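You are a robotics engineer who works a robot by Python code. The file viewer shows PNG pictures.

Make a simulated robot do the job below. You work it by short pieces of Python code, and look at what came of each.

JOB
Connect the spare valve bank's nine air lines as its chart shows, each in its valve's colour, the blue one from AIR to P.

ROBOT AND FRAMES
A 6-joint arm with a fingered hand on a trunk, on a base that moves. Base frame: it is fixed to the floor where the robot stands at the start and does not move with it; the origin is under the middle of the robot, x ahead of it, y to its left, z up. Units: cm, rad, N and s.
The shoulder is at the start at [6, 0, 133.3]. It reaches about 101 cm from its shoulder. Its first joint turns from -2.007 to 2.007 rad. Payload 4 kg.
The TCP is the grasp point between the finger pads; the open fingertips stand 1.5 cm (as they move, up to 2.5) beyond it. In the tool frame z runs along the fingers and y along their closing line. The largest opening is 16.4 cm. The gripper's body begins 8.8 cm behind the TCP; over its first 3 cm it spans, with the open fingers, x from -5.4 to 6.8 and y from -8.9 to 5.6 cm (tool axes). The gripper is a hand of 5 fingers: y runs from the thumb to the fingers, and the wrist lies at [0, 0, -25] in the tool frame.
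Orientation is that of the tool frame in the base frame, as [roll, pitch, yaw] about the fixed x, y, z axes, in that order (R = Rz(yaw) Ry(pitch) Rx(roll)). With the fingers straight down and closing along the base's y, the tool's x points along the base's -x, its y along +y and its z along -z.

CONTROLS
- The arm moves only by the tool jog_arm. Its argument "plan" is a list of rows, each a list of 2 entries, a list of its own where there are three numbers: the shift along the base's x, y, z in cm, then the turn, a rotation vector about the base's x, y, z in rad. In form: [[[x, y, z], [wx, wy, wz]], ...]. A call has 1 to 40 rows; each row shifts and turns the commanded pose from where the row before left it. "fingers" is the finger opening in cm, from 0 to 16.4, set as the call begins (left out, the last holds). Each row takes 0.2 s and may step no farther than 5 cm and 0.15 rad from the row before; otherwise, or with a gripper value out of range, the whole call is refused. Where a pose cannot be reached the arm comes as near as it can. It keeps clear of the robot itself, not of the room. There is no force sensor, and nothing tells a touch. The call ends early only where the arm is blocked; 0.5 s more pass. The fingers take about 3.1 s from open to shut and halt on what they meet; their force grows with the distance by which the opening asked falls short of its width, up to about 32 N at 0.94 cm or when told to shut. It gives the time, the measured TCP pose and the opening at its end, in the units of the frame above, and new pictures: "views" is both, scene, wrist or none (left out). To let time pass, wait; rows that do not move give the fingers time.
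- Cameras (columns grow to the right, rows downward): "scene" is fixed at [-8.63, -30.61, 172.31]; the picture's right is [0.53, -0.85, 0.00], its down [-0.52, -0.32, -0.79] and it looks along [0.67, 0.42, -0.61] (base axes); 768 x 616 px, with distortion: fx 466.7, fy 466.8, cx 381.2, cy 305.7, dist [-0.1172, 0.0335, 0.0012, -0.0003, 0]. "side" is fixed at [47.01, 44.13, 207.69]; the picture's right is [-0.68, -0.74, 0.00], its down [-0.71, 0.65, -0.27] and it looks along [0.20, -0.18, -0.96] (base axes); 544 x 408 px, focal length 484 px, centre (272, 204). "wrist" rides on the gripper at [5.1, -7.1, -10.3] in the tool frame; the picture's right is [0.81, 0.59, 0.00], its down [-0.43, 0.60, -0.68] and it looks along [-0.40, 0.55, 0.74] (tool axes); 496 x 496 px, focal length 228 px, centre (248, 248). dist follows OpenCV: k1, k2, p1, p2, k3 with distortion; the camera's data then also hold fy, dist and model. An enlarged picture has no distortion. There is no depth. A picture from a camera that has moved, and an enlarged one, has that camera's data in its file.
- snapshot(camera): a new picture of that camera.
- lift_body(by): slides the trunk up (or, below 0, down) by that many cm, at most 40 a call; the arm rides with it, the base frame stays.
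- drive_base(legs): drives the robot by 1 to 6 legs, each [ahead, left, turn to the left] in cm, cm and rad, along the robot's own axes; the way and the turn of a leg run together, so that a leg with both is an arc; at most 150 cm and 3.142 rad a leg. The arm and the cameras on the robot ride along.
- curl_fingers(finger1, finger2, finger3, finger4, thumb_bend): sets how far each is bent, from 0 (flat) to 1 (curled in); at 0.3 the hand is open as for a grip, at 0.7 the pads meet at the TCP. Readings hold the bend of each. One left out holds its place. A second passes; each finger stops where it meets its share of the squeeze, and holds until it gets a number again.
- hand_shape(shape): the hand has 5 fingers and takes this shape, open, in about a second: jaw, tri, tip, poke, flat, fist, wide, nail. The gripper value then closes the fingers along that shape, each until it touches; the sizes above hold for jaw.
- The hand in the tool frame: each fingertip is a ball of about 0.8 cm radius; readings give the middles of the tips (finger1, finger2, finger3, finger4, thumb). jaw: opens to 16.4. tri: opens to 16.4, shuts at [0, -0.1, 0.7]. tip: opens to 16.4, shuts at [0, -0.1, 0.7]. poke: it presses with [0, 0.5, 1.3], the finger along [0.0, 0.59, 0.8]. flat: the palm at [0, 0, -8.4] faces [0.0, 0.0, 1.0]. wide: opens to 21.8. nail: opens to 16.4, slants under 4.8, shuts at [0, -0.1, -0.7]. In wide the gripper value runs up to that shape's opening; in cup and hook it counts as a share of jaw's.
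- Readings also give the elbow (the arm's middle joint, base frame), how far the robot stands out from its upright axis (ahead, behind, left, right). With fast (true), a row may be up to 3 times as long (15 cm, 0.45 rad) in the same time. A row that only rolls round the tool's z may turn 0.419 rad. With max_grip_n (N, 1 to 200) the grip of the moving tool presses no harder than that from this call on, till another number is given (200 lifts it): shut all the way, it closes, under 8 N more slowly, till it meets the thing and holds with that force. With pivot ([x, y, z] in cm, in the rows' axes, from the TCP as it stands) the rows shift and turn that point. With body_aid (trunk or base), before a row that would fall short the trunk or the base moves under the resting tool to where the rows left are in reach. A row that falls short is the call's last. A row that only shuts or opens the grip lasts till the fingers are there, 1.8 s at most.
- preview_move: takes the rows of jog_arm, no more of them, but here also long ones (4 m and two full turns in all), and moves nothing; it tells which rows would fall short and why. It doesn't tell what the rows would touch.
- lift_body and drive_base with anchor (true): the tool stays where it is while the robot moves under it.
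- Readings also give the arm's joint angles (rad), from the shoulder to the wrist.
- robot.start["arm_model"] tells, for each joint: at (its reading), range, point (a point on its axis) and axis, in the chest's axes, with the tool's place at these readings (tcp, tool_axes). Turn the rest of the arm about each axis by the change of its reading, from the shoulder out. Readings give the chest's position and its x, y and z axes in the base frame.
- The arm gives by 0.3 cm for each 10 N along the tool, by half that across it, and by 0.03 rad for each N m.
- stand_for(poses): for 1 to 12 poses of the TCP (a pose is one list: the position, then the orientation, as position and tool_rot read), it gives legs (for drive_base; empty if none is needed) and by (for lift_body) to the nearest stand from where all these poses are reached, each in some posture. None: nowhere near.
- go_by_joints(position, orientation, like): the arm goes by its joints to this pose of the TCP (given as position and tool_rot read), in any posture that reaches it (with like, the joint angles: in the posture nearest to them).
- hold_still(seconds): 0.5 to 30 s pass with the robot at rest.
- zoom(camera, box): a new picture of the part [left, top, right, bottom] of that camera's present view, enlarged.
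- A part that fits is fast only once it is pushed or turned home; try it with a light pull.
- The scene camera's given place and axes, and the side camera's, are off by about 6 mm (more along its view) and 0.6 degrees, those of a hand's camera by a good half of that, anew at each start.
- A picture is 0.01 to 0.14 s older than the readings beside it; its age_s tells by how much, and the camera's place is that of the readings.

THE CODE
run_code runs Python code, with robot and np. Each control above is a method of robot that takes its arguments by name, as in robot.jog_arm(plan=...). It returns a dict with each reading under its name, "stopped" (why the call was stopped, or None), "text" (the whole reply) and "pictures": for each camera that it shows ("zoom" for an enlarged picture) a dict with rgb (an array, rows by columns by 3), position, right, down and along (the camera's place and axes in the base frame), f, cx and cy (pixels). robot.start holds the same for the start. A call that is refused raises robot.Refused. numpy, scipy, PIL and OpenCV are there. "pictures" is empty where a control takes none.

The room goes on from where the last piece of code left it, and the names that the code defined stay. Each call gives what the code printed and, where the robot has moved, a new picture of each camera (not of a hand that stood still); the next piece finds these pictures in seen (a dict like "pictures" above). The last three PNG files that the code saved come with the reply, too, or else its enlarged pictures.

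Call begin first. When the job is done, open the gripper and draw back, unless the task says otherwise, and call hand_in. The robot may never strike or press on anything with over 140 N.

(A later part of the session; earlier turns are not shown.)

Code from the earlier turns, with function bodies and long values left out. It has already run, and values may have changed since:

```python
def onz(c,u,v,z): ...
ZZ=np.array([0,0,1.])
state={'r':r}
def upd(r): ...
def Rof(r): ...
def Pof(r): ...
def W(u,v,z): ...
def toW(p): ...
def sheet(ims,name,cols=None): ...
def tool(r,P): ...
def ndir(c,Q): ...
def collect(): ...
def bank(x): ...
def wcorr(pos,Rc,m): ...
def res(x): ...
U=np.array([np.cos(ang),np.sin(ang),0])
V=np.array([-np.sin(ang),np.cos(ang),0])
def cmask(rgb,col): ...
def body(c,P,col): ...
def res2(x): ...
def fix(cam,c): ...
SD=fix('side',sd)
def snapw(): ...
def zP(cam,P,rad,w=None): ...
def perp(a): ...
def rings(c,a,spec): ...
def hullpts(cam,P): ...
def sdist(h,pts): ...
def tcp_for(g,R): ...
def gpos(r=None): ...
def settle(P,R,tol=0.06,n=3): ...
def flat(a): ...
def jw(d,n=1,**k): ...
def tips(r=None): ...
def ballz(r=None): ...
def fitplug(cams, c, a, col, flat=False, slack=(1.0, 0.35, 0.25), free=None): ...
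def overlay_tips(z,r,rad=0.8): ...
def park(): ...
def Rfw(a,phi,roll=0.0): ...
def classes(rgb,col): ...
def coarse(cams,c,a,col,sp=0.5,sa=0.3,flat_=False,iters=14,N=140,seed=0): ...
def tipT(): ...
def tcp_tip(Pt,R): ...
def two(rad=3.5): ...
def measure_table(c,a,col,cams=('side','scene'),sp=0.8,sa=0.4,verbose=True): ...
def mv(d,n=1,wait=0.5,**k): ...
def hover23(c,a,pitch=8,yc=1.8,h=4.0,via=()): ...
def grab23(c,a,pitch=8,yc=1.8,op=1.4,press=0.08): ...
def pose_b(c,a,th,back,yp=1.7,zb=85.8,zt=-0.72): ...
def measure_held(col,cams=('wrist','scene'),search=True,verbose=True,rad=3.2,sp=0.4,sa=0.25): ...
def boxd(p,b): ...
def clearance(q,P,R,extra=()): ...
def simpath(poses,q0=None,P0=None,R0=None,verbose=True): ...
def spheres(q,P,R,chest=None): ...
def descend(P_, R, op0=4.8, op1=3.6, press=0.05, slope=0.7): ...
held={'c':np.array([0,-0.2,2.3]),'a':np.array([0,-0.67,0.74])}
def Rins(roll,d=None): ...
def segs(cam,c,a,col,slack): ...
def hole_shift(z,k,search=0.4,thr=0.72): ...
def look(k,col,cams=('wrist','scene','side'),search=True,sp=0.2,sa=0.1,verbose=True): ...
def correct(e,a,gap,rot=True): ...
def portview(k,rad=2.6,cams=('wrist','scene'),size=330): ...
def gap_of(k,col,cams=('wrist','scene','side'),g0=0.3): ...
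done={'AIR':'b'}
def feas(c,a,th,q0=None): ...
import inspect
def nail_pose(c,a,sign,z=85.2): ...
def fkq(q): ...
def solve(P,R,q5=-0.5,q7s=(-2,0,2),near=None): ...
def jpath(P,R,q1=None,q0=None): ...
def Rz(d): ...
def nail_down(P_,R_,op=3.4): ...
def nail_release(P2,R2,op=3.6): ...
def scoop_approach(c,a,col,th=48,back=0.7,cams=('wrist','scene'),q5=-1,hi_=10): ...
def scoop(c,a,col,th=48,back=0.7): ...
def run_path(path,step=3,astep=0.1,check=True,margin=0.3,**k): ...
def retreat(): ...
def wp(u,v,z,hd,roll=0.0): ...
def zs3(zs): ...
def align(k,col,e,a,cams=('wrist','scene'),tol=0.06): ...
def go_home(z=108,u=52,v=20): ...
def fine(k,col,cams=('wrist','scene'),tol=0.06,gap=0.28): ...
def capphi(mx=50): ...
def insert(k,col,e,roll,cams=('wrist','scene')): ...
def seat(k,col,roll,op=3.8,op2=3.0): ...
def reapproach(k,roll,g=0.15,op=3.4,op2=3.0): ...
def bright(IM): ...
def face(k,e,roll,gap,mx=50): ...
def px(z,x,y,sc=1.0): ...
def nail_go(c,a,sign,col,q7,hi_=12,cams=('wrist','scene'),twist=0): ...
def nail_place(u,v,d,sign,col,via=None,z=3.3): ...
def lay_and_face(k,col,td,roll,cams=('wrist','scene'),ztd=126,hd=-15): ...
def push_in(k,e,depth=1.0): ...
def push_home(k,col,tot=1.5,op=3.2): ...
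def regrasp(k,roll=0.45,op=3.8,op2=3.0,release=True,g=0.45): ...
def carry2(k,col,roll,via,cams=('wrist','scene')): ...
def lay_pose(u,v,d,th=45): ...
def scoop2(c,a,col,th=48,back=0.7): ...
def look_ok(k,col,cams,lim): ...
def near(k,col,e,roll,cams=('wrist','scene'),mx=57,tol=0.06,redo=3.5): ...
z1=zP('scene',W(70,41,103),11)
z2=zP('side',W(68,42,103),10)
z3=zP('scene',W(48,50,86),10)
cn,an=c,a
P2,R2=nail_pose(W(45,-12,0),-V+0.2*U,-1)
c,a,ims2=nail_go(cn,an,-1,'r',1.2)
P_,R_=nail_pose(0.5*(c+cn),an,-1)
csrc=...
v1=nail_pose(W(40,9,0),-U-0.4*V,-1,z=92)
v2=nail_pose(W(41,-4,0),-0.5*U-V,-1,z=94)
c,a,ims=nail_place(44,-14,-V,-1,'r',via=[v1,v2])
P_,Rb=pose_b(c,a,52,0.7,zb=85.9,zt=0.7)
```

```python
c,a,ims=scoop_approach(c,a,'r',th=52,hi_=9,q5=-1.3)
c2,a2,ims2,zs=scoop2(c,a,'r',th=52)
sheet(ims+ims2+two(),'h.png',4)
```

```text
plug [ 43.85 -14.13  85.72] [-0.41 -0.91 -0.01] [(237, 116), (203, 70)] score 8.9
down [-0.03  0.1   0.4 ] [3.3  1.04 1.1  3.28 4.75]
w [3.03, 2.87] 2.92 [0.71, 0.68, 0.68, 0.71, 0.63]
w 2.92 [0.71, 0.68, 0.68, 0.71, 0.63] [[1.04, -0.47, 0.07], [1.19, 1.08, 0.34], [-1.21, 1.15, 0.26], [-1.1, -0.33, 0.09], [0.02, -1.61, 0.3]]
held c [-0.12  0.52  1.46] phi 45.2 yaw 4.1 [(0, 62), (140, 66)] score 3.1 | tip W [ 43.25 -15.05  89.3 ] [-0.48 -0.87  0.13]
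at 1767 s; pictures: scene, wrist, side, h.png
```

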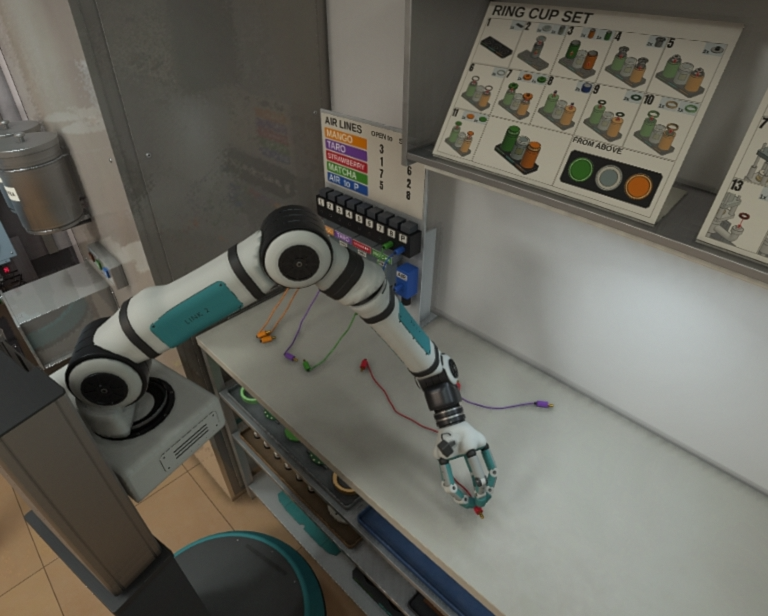

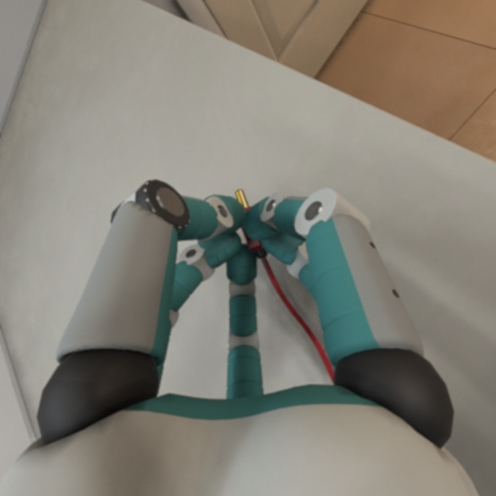

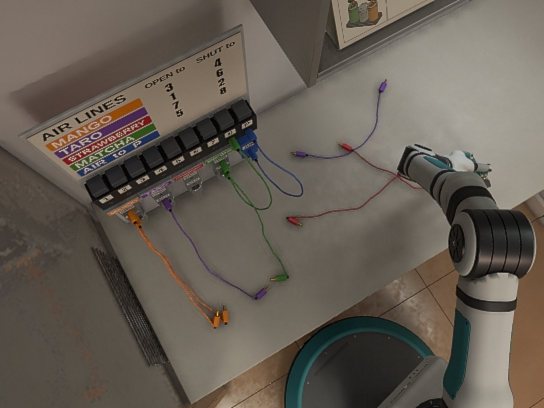

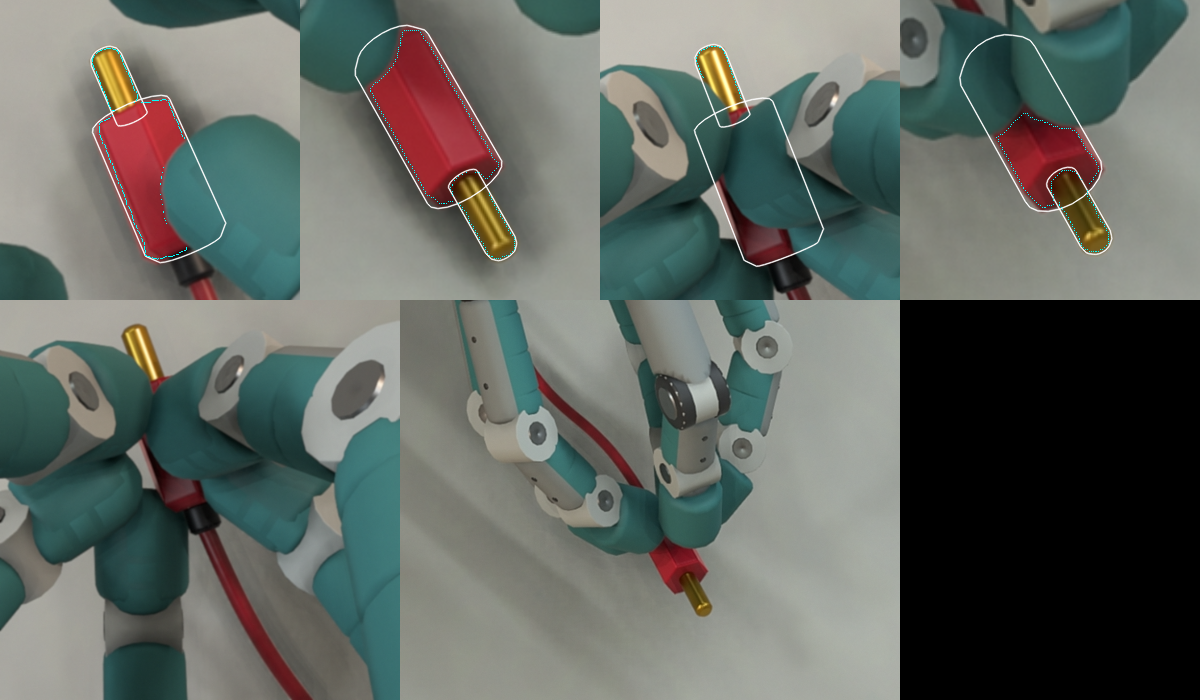

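```python
r=mv([0,0,0],3,fingers=0,max_grip_n=18); print(r['gripper_width'],r['bend'],r['fingertips'])
c2,a2,ims,zs=measure_held('r')
sheet(ims+two(),'h.png',4)
```

```text
2.76 [0.73, 0.69, 0.69, 0.73, 0.64] [[0.71, -0.27, -0.15], [1.18, 0.88, 0.19], [-1.2, 0.89, 0.19], [-0.69, -0.28, -0.1], [0.06, -1.32, 0.09]]
held c [-0.16  0.2   1.28] phi 51.2 yaw 1.9 [(26, 75), (148, 64)] score 3.1 | tip W [ 43.38 -15.12  89.95] [-0.43 -0.87  0.23]
at 1773 s; pictures: scene, wrist, side, h.png
```

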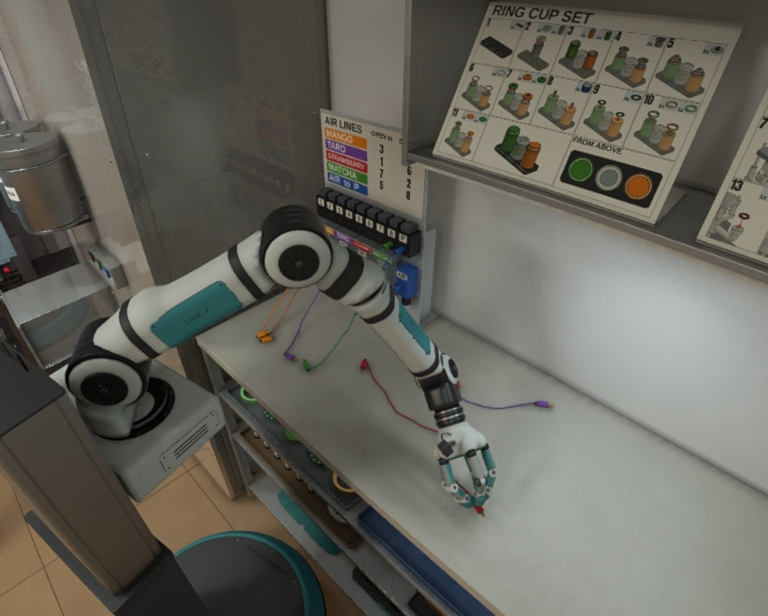

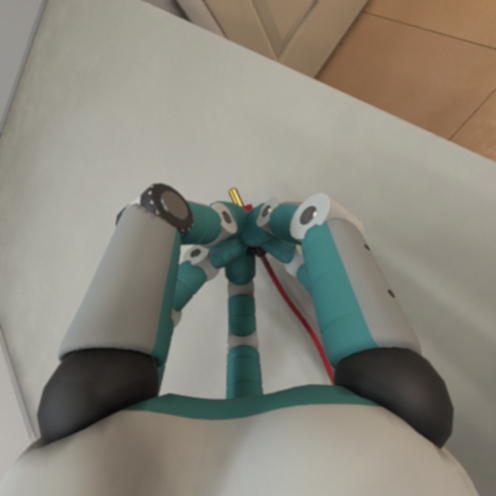

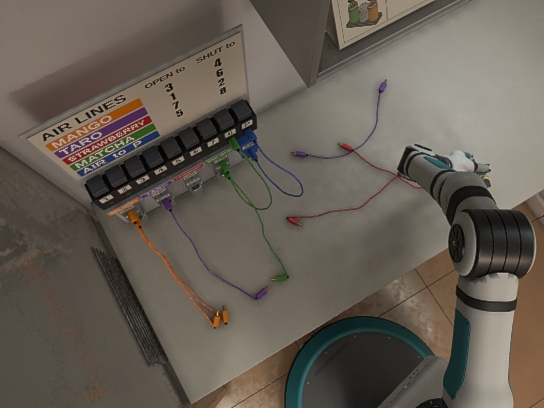

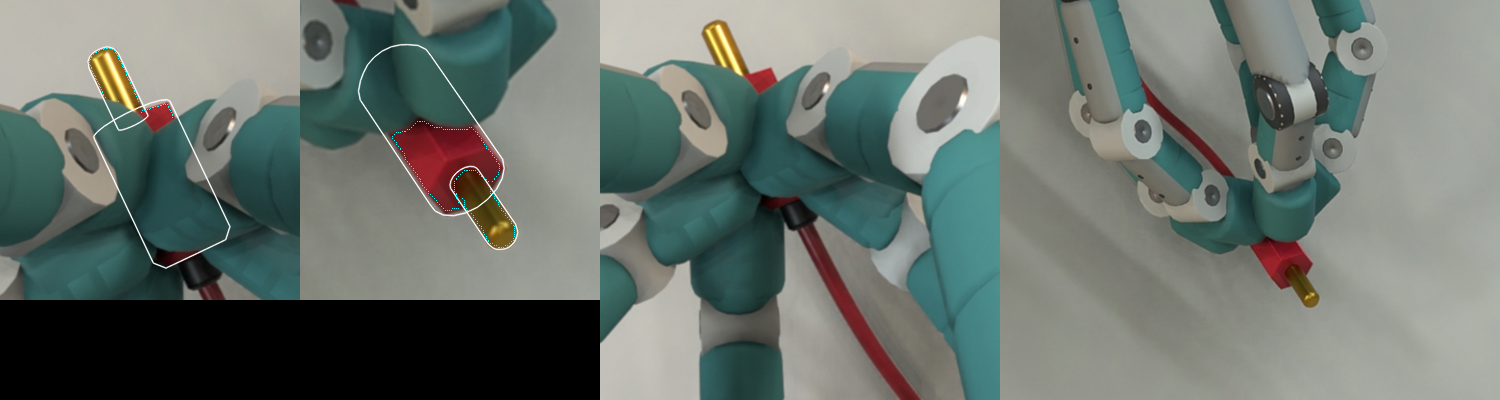

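```python
def put_down(col):
    r=state['r']; c=Pof(r)+Rof(r)@held['c']; a=flat(Rof(r)@held['a'])
    r=mv([0,0,-(min(ballz())-1.3)],4)
    r=mv([0,0,0.3],1,fingers=r['gripper_width']+0.9,max_grip_n=8); r=mv([0,0,0.9],2,fingers=4.8); r=mv([0,0,3.5],3)
    state['pinh']=36; state['pins']=0.45
    return measure_table(c,a,col,cams=('wrist','scene'),sp=0.7,sa=0.3)
def scoop3(c,a,col,th=50,back=0.7,tries=3,pull=1.0):
    for i in range(tries):
        a=flat(a); P_,Rb=pose_b(c,a,th,back,zb=85.9,zt=0.7)
        descend(P_,Rb,slope=np.sin(np.radians(th)),press=0.05-0.08*i)
        r=mv(-0.55*pull*a-(0.35-0.05*i)*ZZ,2,fingers=2.0,max_grip_n=8); w1=r['gripper_width']
        r=mv(-0.45*pull*a-0.2*ZZ,1,fingers=0.0); print('w',w1,r['gripper_width'],r['bend'])
        if r['gripper_width']<0.8: break
        r=mv([0,0,0.3],1,fingers=r['gripper_width']+1.0); r=mv([0,0,0.9],2,fingers=4.8); r=mv([0,0,3.5],3)
        c,a,ims=measure_table(c,a,col,cams=('wrist','scene'),sp=0.7,sa=0.3)
    else: raise RuntimeError('deep grip each time')
    r=mv(3*ZZ-0.7*pull*a,6); print('w',r['gripper_width'],r['bend'],r['fingertips'])
    held['c']=np.array([0,0.6,2.3]); held['a']=np.array([0,-0.6,0.8])
    return measure_held(col)
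c,a,ims=put_down('r')
c2,a2,ims2,zs=scoop3(c,a,'r',th=52)
sheet(ims+ims2+two(),'h.png',4)
```

```text
plug [ 44.45 -12.72  85.71] [-0.38 -0.93  0.  ] [(255, 100), (199, 71)] score 10.5
down [0.   0.02 0.35] [3.21 1.08 1.05 3.3  4.62]
w 2.02 0.01 [0.65, 0.64, 0.65, 0.65, 0.7]
w 0.01 [0.66, 0.66, 0.65, 0.66, 0.7] [[0.67, -0.37, 1.09], [0.25, 0.73, 0.96], [-0.65, 0.74, 1.12], [-0.68, -0.22, 1.12], [0.03, -0.91, 0.87]]
held c [0.17 1.08 4.93] phi 12.1 yaw -11.4 [(48, 28), (197, 68)] score 5.4 | tip W [ 43.41 -16.32  85.36] [-0.15 -0.89 -0.43]
at 1793 s; pictures: scene, wrist, side, h.png
```

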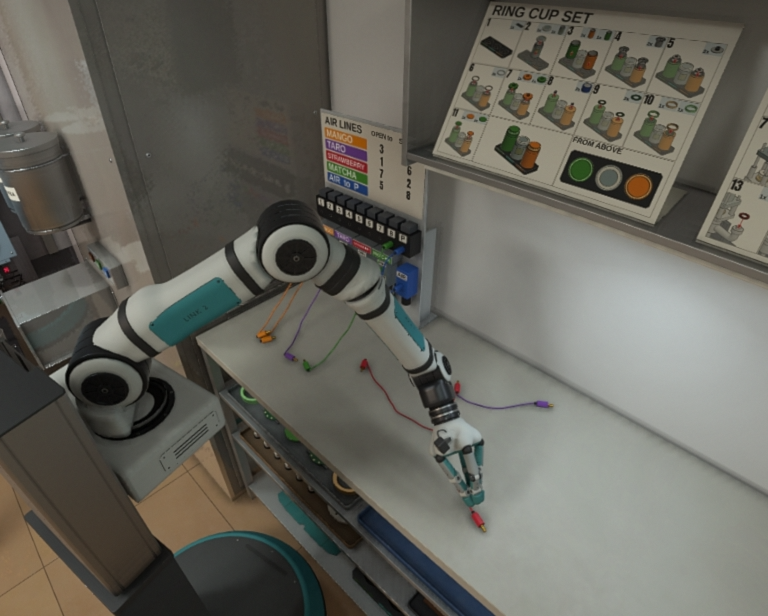

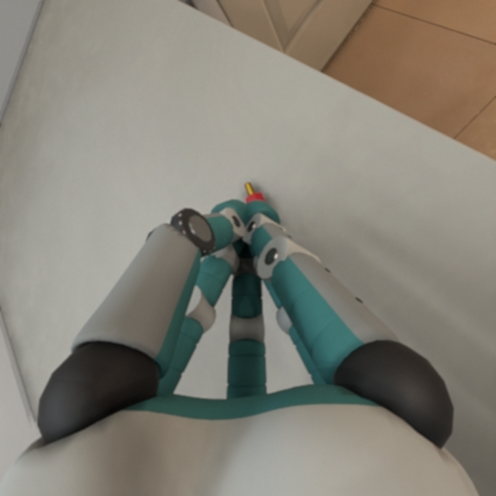

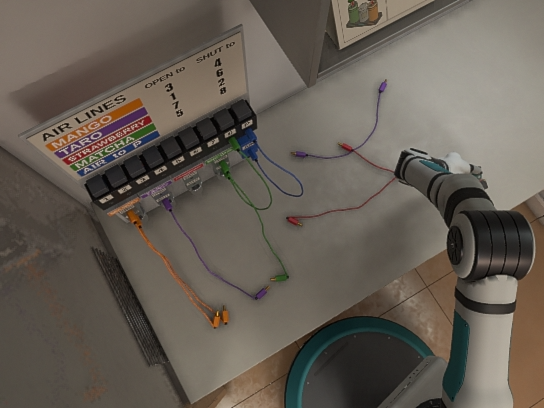

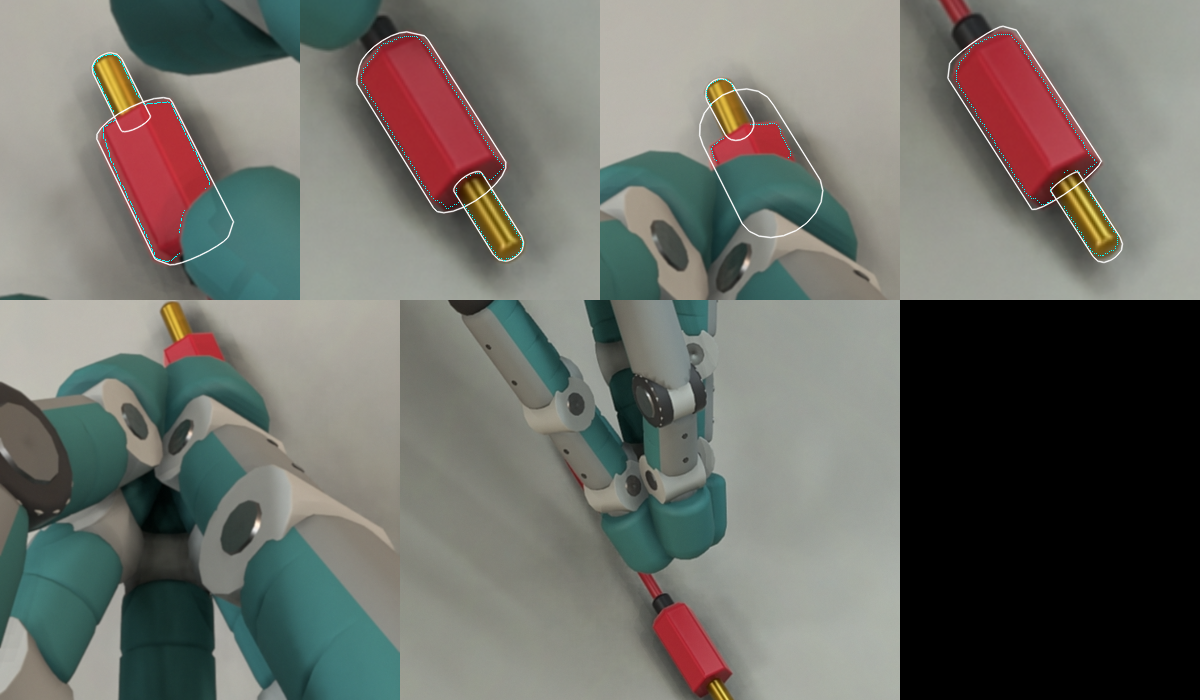

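```python
def scoop3(c,a,col,th=50,back=0.7,tries=3,pull=0.0):
    for i in range(tries):
        a=flat(a); P_,Rb=pose_b(c,a,th,back,zb=85.9,zt=0.7)
        descend(P_,Rb,slope=np.sin(np.radians(th)),press=0.05-0.06*i)
        r=mv(-0.3*pull*a-(0.4-0.05*i)*ZZ,2,fingers=2.0,max_grip_n=8); w1=r['gripper_width']
        r=mv(-0.7*pull*a-0.2*ZZ,1,fingers=0.0); print('w',w1,r['gripper_width'],r['bend'])
        if r['gripper_width']<0.8: break
        r=mv([0,0,0.3],1,fingers=r['gripper_width']+1.0); r=mv([0,0,0.9],2,fingers=4.8); r=mv([0,0,3.5],3)
        c,a,ims=measure_table(c,a,col,cams=('wrist','scene'),sp=0.7,sa=0.3)
    else: raise RuntimeError('deep grip each time')
    r=mv(3*ZZ-0.7*pull*a,6); print('w',r['gripper_width'],r['bend'],r['fingertips'])
    held['c']=np.array([0,0.6,2.3]); held['a']=np.array([0,-0.6,0.8])
    return measure_held(col)
r=mv([0,0,2.5],2,fingers=4.8)
c,a,ims=measure_table(c,a,'r',cams=('wrist','scene'),sp=0.7,sa=0.3)
c2,a2,ims2,zs=scoop3(c,a,'r',th=52,back=0.6)
sheet(ims+ims2+two(),'h.png',4)
```

```text
plug [ 44.28 -13.72  85.67] [-0.35 -0.93 -0.02] [(274, 95), (201, 70)] score 10.3
down [0.02 0.05 0.31] [3.15 1.03 0.95 3.12 4.55]
w 2.1 0.0 [0.66, 0.65, 0.64, 0.67, 0.7]
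w 0.0 [0.67, 0.65, 0.64, 0.67, 0.7] [[0.69, -0.18, 1.09], [1.07, 0.76, 1.11], [-1.03, 0.66, 1.23], [-0.94, -0.4, 0.85], [0.05, -0.97, 0.81]]
held c [0.18 0.37 1.98] phi 22.8 yaw -1.9 [(0, 47), (120, 78)] score 3.9 | tip W [ 42.82 -17.25  88.07] [-0.3  -0.92 -0.26]
at 1806 s; pictures: scene, wrist, side, h.png
```

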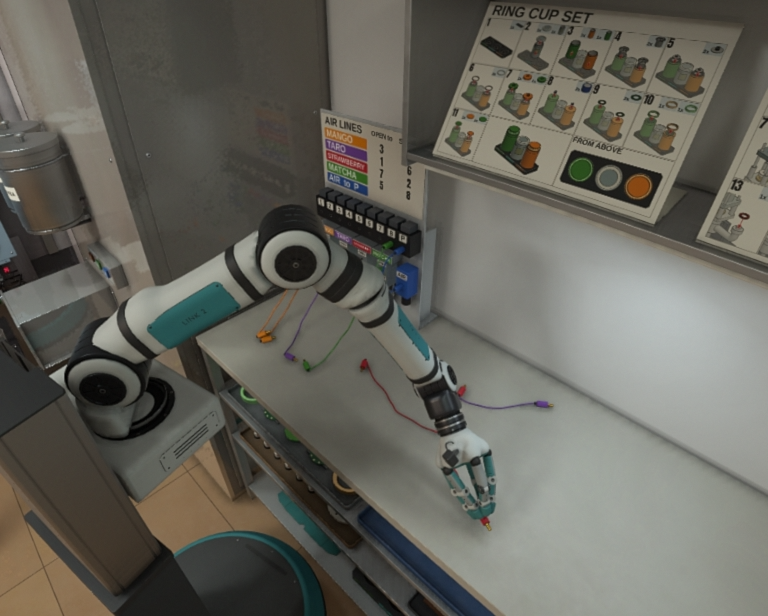

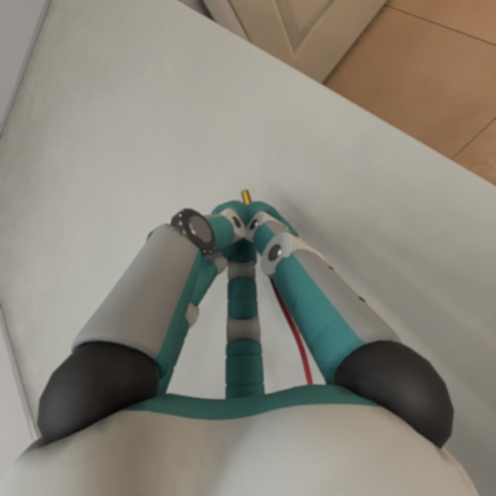

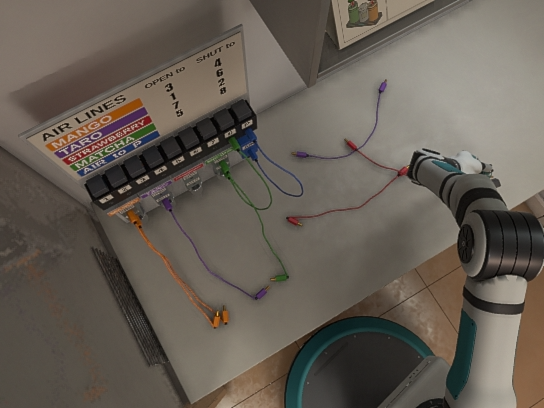

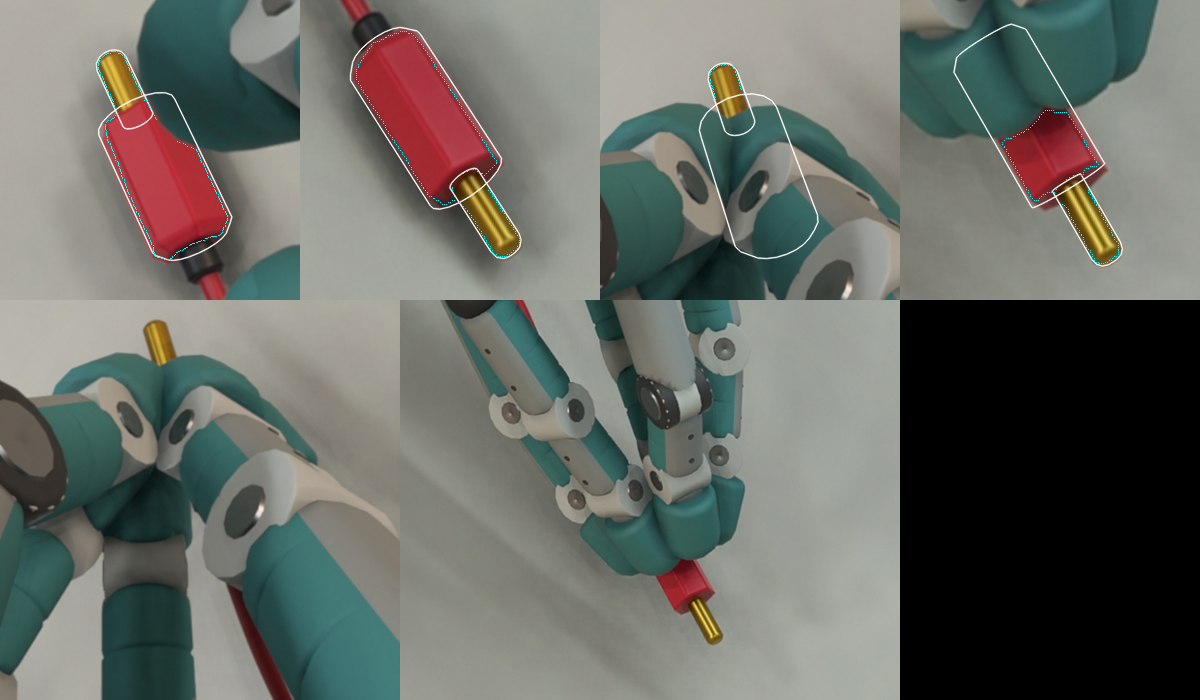

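```python
path=[wp(52,-8,100,-90),wp(60,2,114,-60),wp(60,14,126,-40)]
r=run_path(path,step=1.5,astep=0.06); r=upd(robot.hold_still(seconds=1.0)); print(r['bend'])
c2,a2,ims2,zs=measure_held('r')
k='SS'; state['occ']='bg'
e,a,ims,zs=lay_and_face(k,'r',(60,45),0.35,ztd=126,hd=-20)
sheet(bright(ims2+ims+zs3(zs)),'h.png',4)
```

```text
[0.67, 0.65, 0.65, 0.68, 0.7]
held c [-0.02  0.75  2.52] phi 45.1 yaw 1.5 [(0, 66), (126, 74)] score 3.5 | tip W [ 59.94  13.88 126.52] [ 0.67 -0.64  0.38]
  q [-0.24 -0.14  0.    2.08 -0.8   0.75 -1.88] worst 0.00 maxstep 0.11 min|q6| 0.60 clear 12.9 tip4-shelf
  q [-0.37  0.13  0.    1.99 -1.    0.81 -1.83] worst 0.00 maxstep 0.11 min|q6| 0.60 clear 12.9 tip4-shelf
  q [-0.31  0.33  0.    1.99 -1.3   0.6  -1.74] worst 0.00 maxstep 0.11 min|q6| 0.60 clear 10.7 tip4-bank
  q [-0.26  0.55  0.    1.96 -1.62  0.55 -1.39] worst 0.00 maxstep 0.11 min|q6| 0.55 clear 8.4 tip4-bank
  q [-0.24  0.62  0.    1.86 -1.61  0.53 -1.44] worst 0.00 maxstep 0.11 min|q6| 0.53 clear 5.4 tip4-bank
tip-hole [-3.09 -0.08  0.39] dir deg v -2.2 z 4.5 [(0, 75), (48, 34)] sc 0.0 wr0.04 sc0.02  offs 0.01 | c_t [-0.12  0.69  2.47]
tip-hole [-3.09 -0.08  0.4 ] dir deg v -2.2 z 5.0 [(0, 75), (48, 34)] sc 0.0 wr0.04 sc0.01  offs 0.01 | c_t [-0.13  0.71  2.49]
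at 1830 s; pictures: scene, wrist, side, h.png
```

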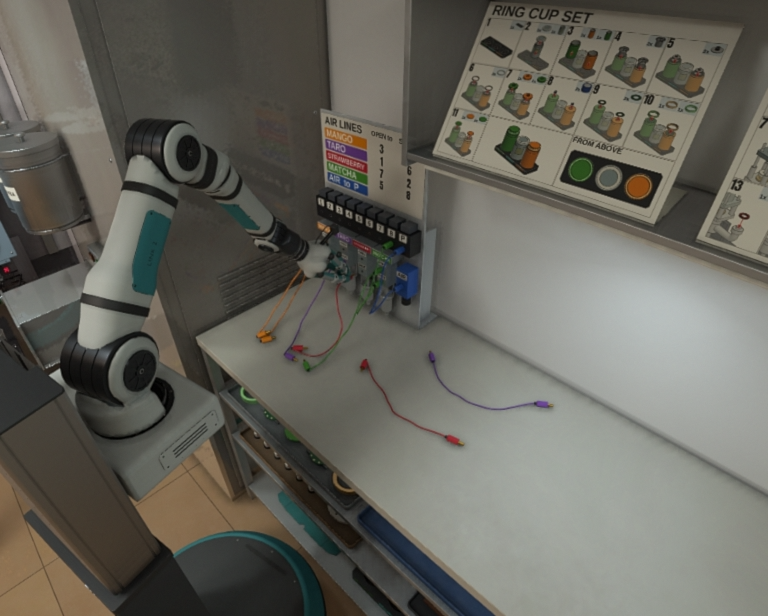

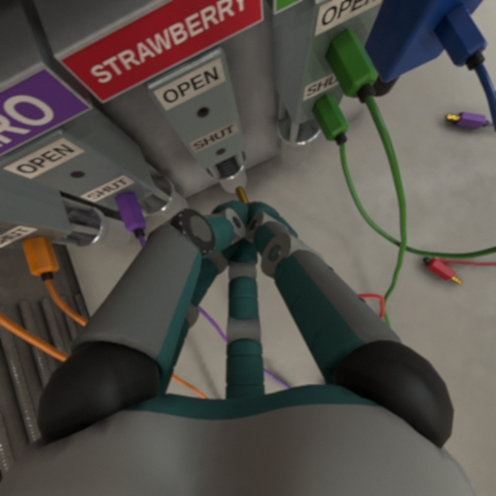

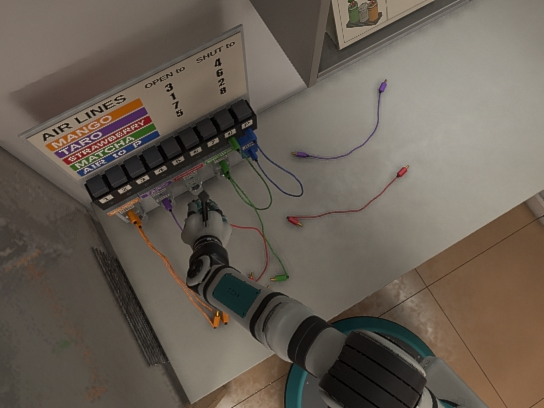

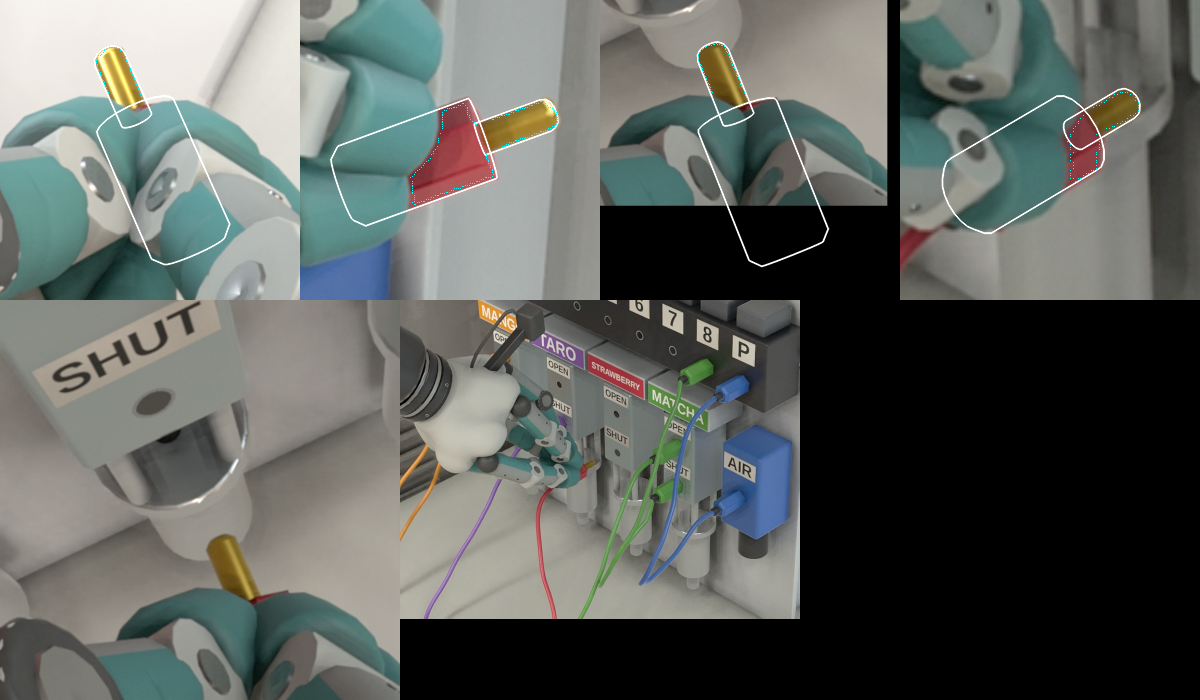

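```python
e,a,IM=near(k,'r',e,0.35)
if np.linalg.norm(e[1:])<0.08: IM+=push_in(k,e)
sheet(bright(IM+gap_of(k,'r')),'h.png',4)
```

```text
tip-hole [-1.18 -0.02 -0.  ] dir deg v 0.3 z 0.7 [(0, 74), (31, 30)] sc 0.0 wr0.15 sc0.01  offs 0.03 | c_t [-0.14  0.76  2.46]
tip-hole [-0.35 -0.06 -0.03] dir deg v 0.3 z 0.7 [(0, 74), (29, 29)] sc 0.0 wr0.08 sc0.02  offs 0.01 | c_t [-0.11  0.71  2.39]
tip-hole [-0.21 -0.03  0.02] dir deg v 0.6 z 0.7 [(0, 73), (0, 29)] sc 0.0 wr0.10  offs 0.02 | c_t [-0.07  0.65  2.46]
pitch 49.3 cam [ 71.2   50.61 116.19] [-0.178, 0.654, 0.0, 1.747, -1.328, 0.44, -1.792]
pushed [ 0.62 -0.06 -0.03] [1.22 0.12 0.05] want 1.21 [0.67, 0.65, 0.64, 0.68, 0.7]
at 1838 s; pictures: scene, wrist, side, h.png
```

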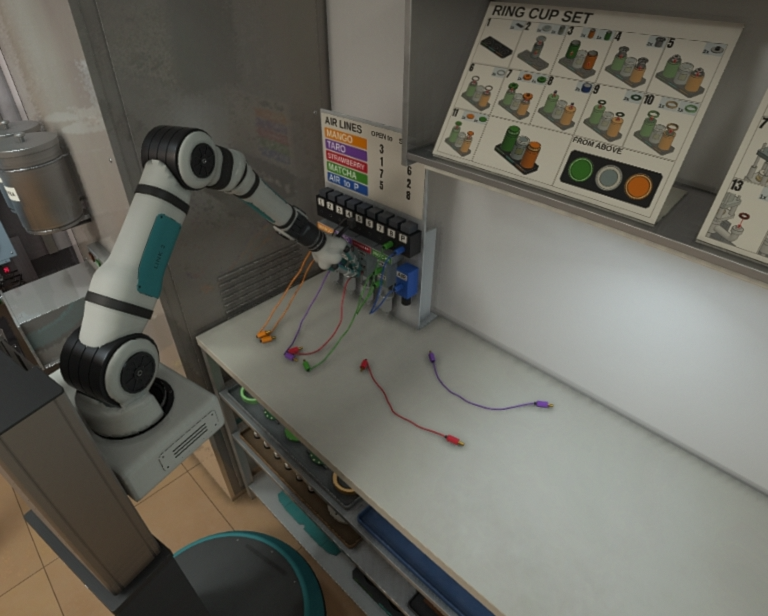

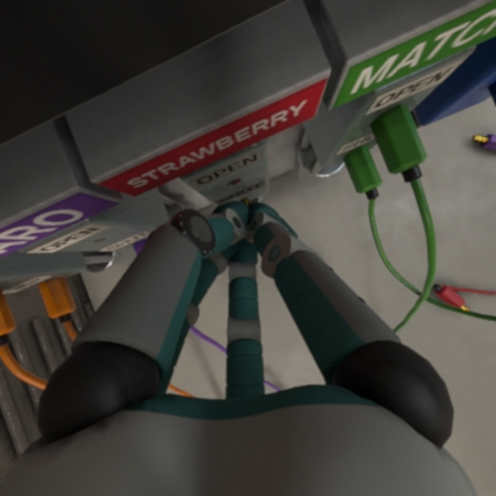

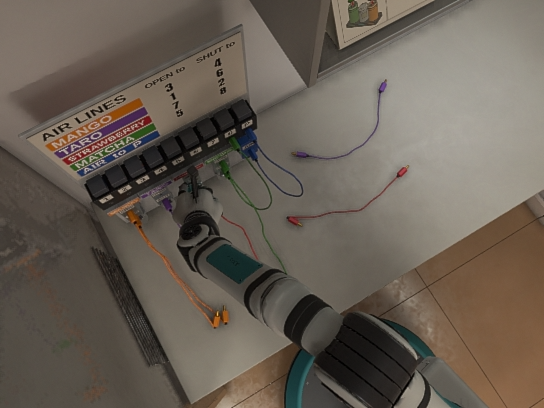

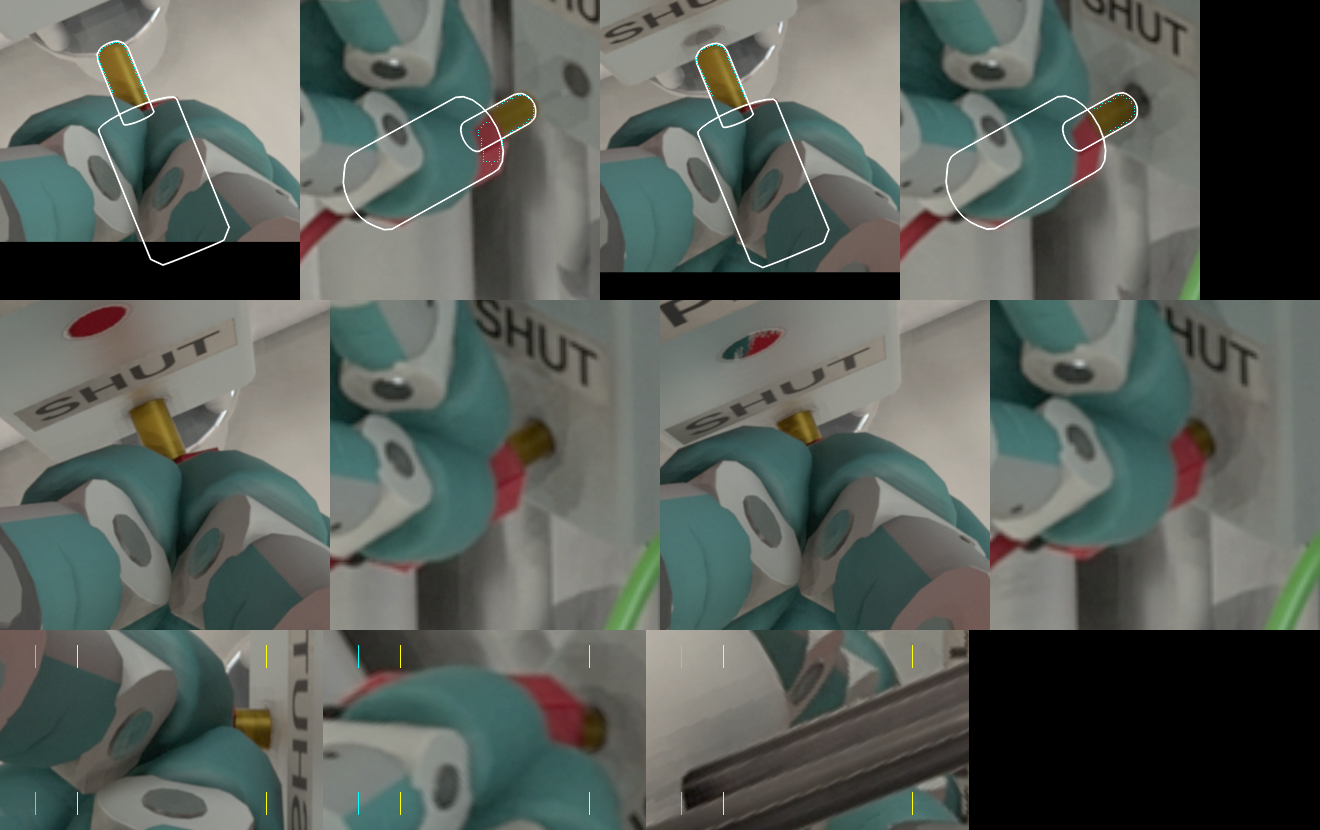

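```python
IM=seat(k,'r',0.25)
r=retreat(); IM+=gap_of(k,'r')
r=go_home(u=48,v=10,z=106); state['occ']=''; state['pinh']=36; state['pins']=0.45
p0=toW(onz(SD,402,172,85.72)); print(p0)
c,a,ims=measure_table(W(*p0),0.3*U-V,'r',cams=('scene',),sp=0.8,sa=0.3)
sheet(bright(IM+ims),'h.png',3)
```

```text
[ 0.15 -0.06 -0.07]
regrasp err [ 0.13  0.06 -0.12] [-0.176, 0.777, 0.0, 1.894, -2.443, 0.761, -0.599]
grip 1.11 [0.68, 0.67, 0.69, 0.69, 0.67] [0.27 0.03 0.07]
[0.03 0.01 0.02] [ 0.12 -0.08  0.13] [0.17 0.1  0.18] [ 0.5  -0.03  0.13] [ 0.53 -0.04  0.12]
relaxed [0.6  0.02 0.14]
[56.19  1.65 85.72]
plug [56.13  1.65 85.73] [ 0.24 -0.97 -0.  ] [(170, 65)] score 5.6
at 1874 s; pictures: scene, wrist, side, h.png
```

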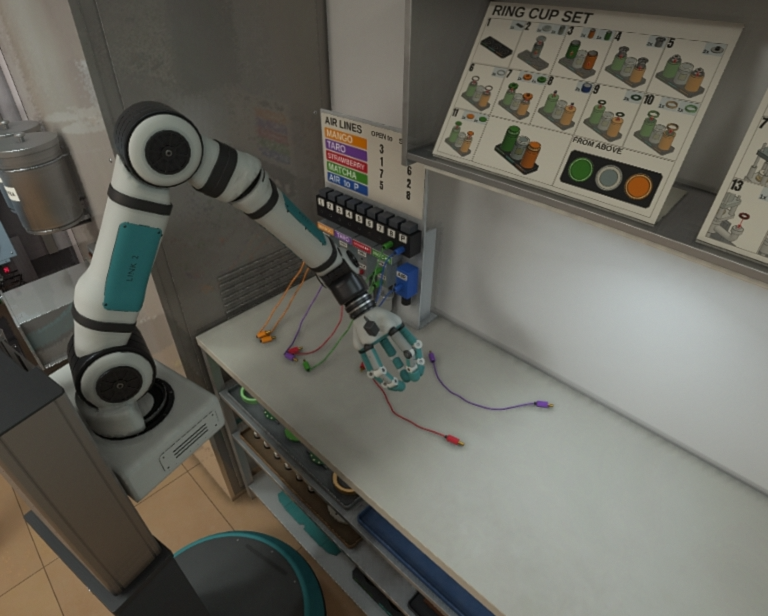

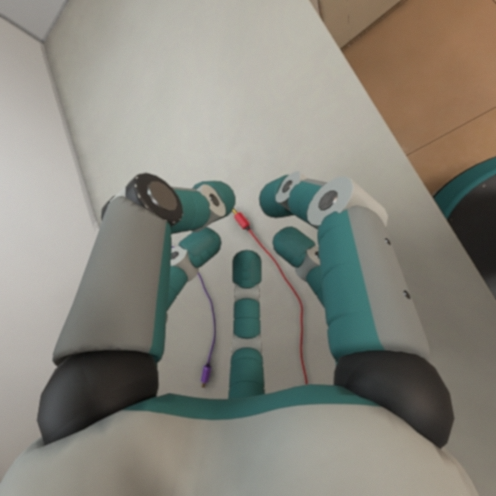

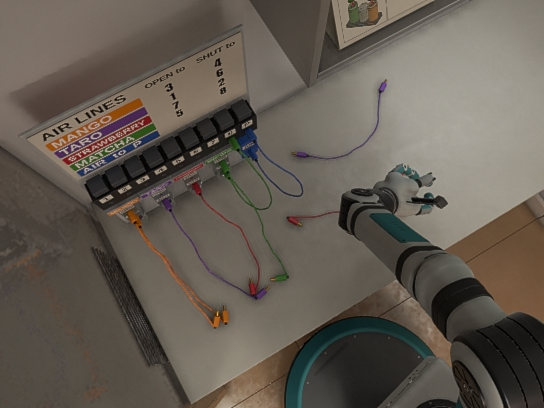

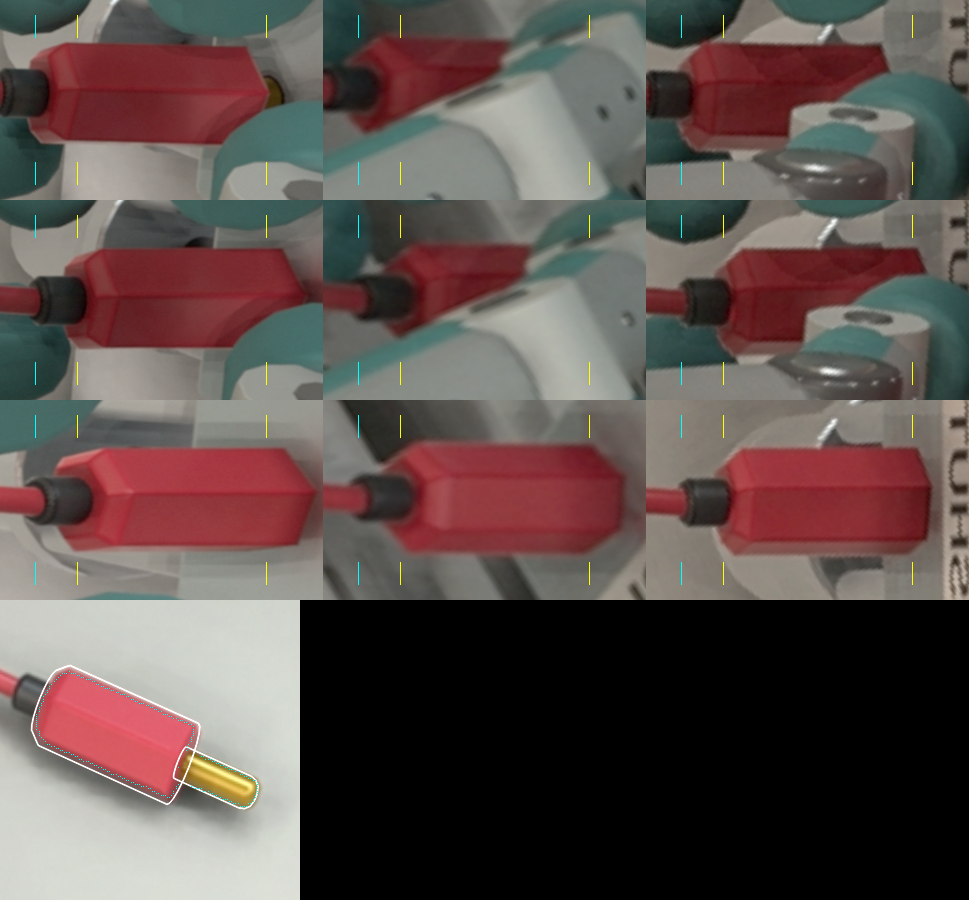

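```python
done['SS']='r'
c,a,ims=scoop_approach(c,a,'r',th=52,hi_=9,q5=-1.3)
c2,a2,ims2,zs=scoop3(c,a,'r',th=52,back=0.6)
sheet(ims+ims2+two(),'h.png',4)
```

```text
plug [56.06  1.66 85.71] [ 0.28 -0.96 -0.03] [(190, 101), (166, 67)] score 6.7
down [-0.01 -0.04  0.33] [3.28 1.05 1.08 3.19 4.69]
w 1.94 0.0 [0.65, 0.64, 0.65, 0.65, 0.7]
w 0.0 [0.66, 0.64, 0.65, 0.67, 0.7] [[0.87, -0.29, 1.11], [1.02, 0.8, 1.24], [-1.15, 0.77, 1.07], [-0.96, -0.25, 0.91], [-0.02, -0.63, 0.8]]
held c [0.12 0.56 2.03] phi 27.9 yaw -8.8 [(21, 51), (89, 65)] score 2.7 | tip W [57.44 -1.91 88.22] [ 0.42 -0.89 -0.17]
at 1893 s; pictures: scene, wrist, side, h.png
```

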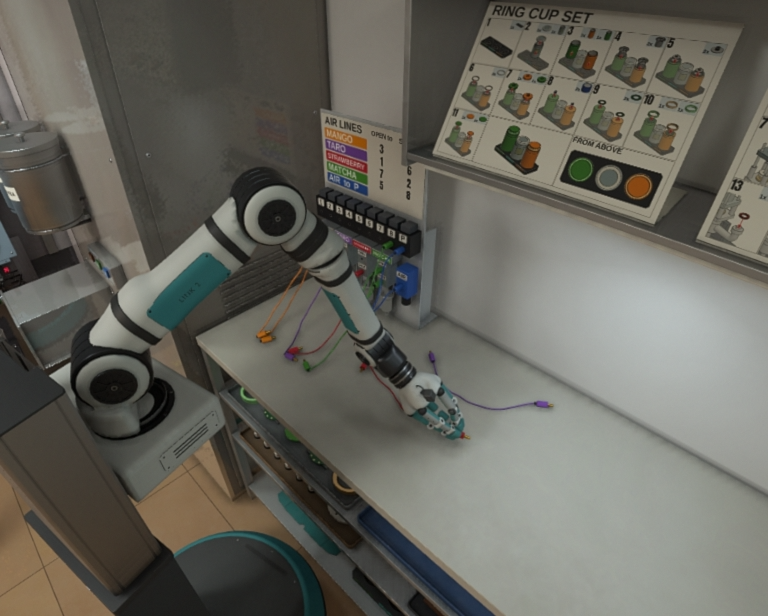

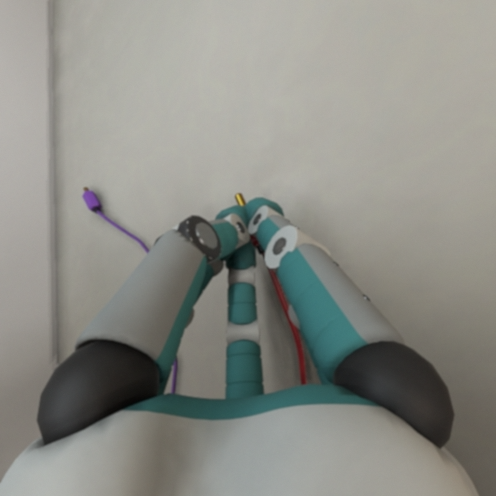

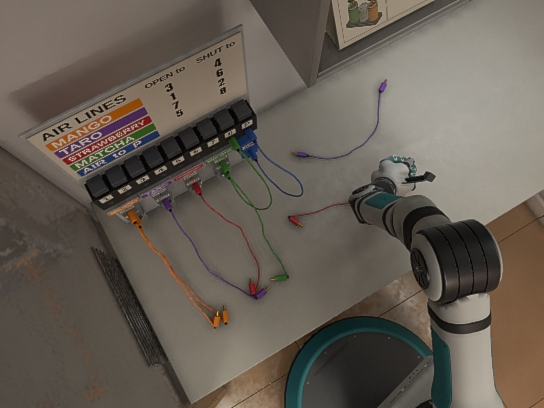

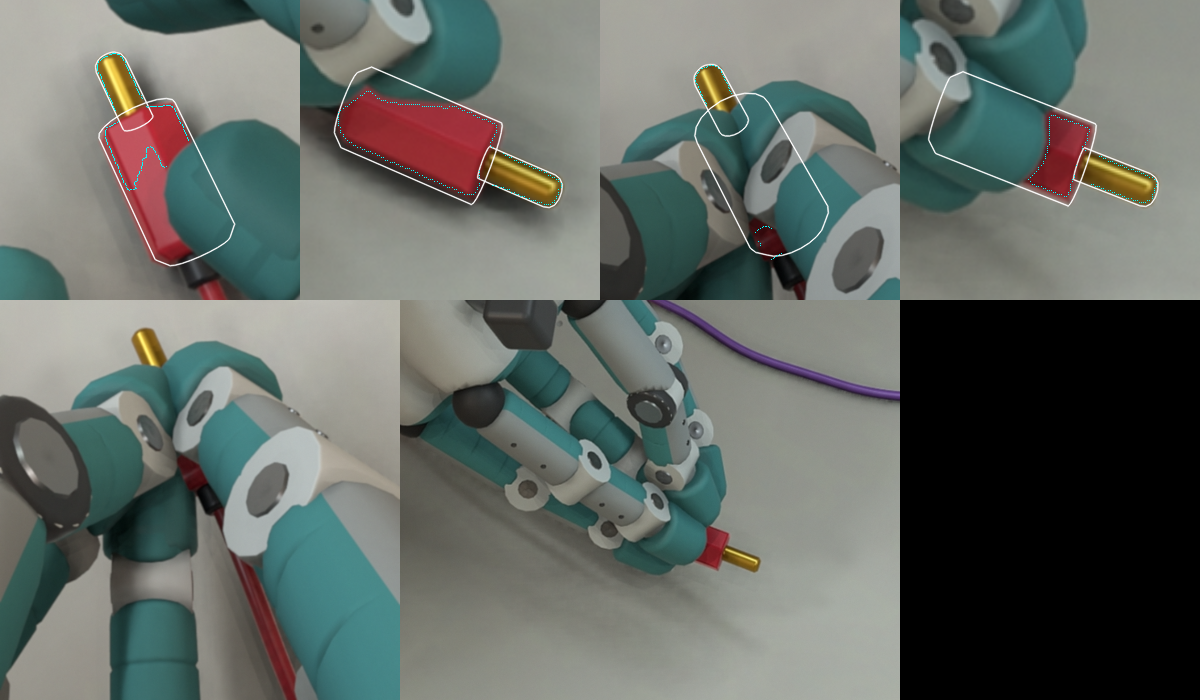

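```python
exec(csrc.replace("0.56 if col=='r'","0.47 if col=='r'"))
path=[wp(58,6,100,-70),wp(59,16,114,-55),wp(59,24,126,-35)]
r=run_path(path,step=1.5,astep=0.06); r=upd(robot.hold_still(seconds=1.0)); print(r['bend'])
c2,a2,ims2,zs=measure_held('r')
k='SO'; state['occ']='bg'
e,a,ims,zs=lay_and_face(k,'r',(57,34),0.3,ztd=125,hd=-25)
sheet(bright(ims2+ims+zs3(zs)),'h.png',4)
```

```text
[0.66, 0.64, 0.65, 0.67, 0.7]
held c [-0.02  0.74  2.23] phi 42.9 yaw -5.4 [(0, 63), (130, 78)] score 3.6 | tip W [ 59.1   24.02 126.35] [ 0.76 -0.6   0.26]
  q [-0.09 -0.23  0.    2.22 -0.91  0.77 -1.76] worst 0.00 maxstep 0.11 min|q6| 0.77 clear 14.1 tip3-shelf
  q [-0.4   0.1   0.    2.08 -1.1   0.91 -1.58] worst 0.00 maxstep 0.11 min|q6| 0.77 clear 13.5 wrist-fridge
  q [-0.37  0.31  0.    2.07 -1.41  0.7  -1.48] worst 0.00 maxstep 0.11 min|q6| 0.70 clear 13.2 wrist-fridge
  q [-0.29  0.5   0.    1.95 -1.55  0.64 -1.37] worst 0.00 maxstep 0.11 min|q6| 0.64 clear 8.6 tip4-bank
  q [-0.27  0.58  0.    1.85 -1.54  0.62 -1.41] worst 0.00 maxstep 0.11 min|q6| 0.62 clear 5.6 tip4-bank
tip-hole [-2.71  0.19  0.46] dir deg v -1.5 z 11.7 [(0, 85), (44, 38)] sc 0.0 wr0.04 sc0.01  offs 0.01 | c_t [-0.22  0.73  2.16]
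tip-hole [-2.71  0.2   0.45] dir deg v -1.3 z 11.5 [(0, 83), (47, 37)] sc 0.0 wr0.04 sc0.01  offs 0.01 | c_t [-0.21  0.73  2.16]
at 1920 s; pictures: scene, wrist, side, h.png
```

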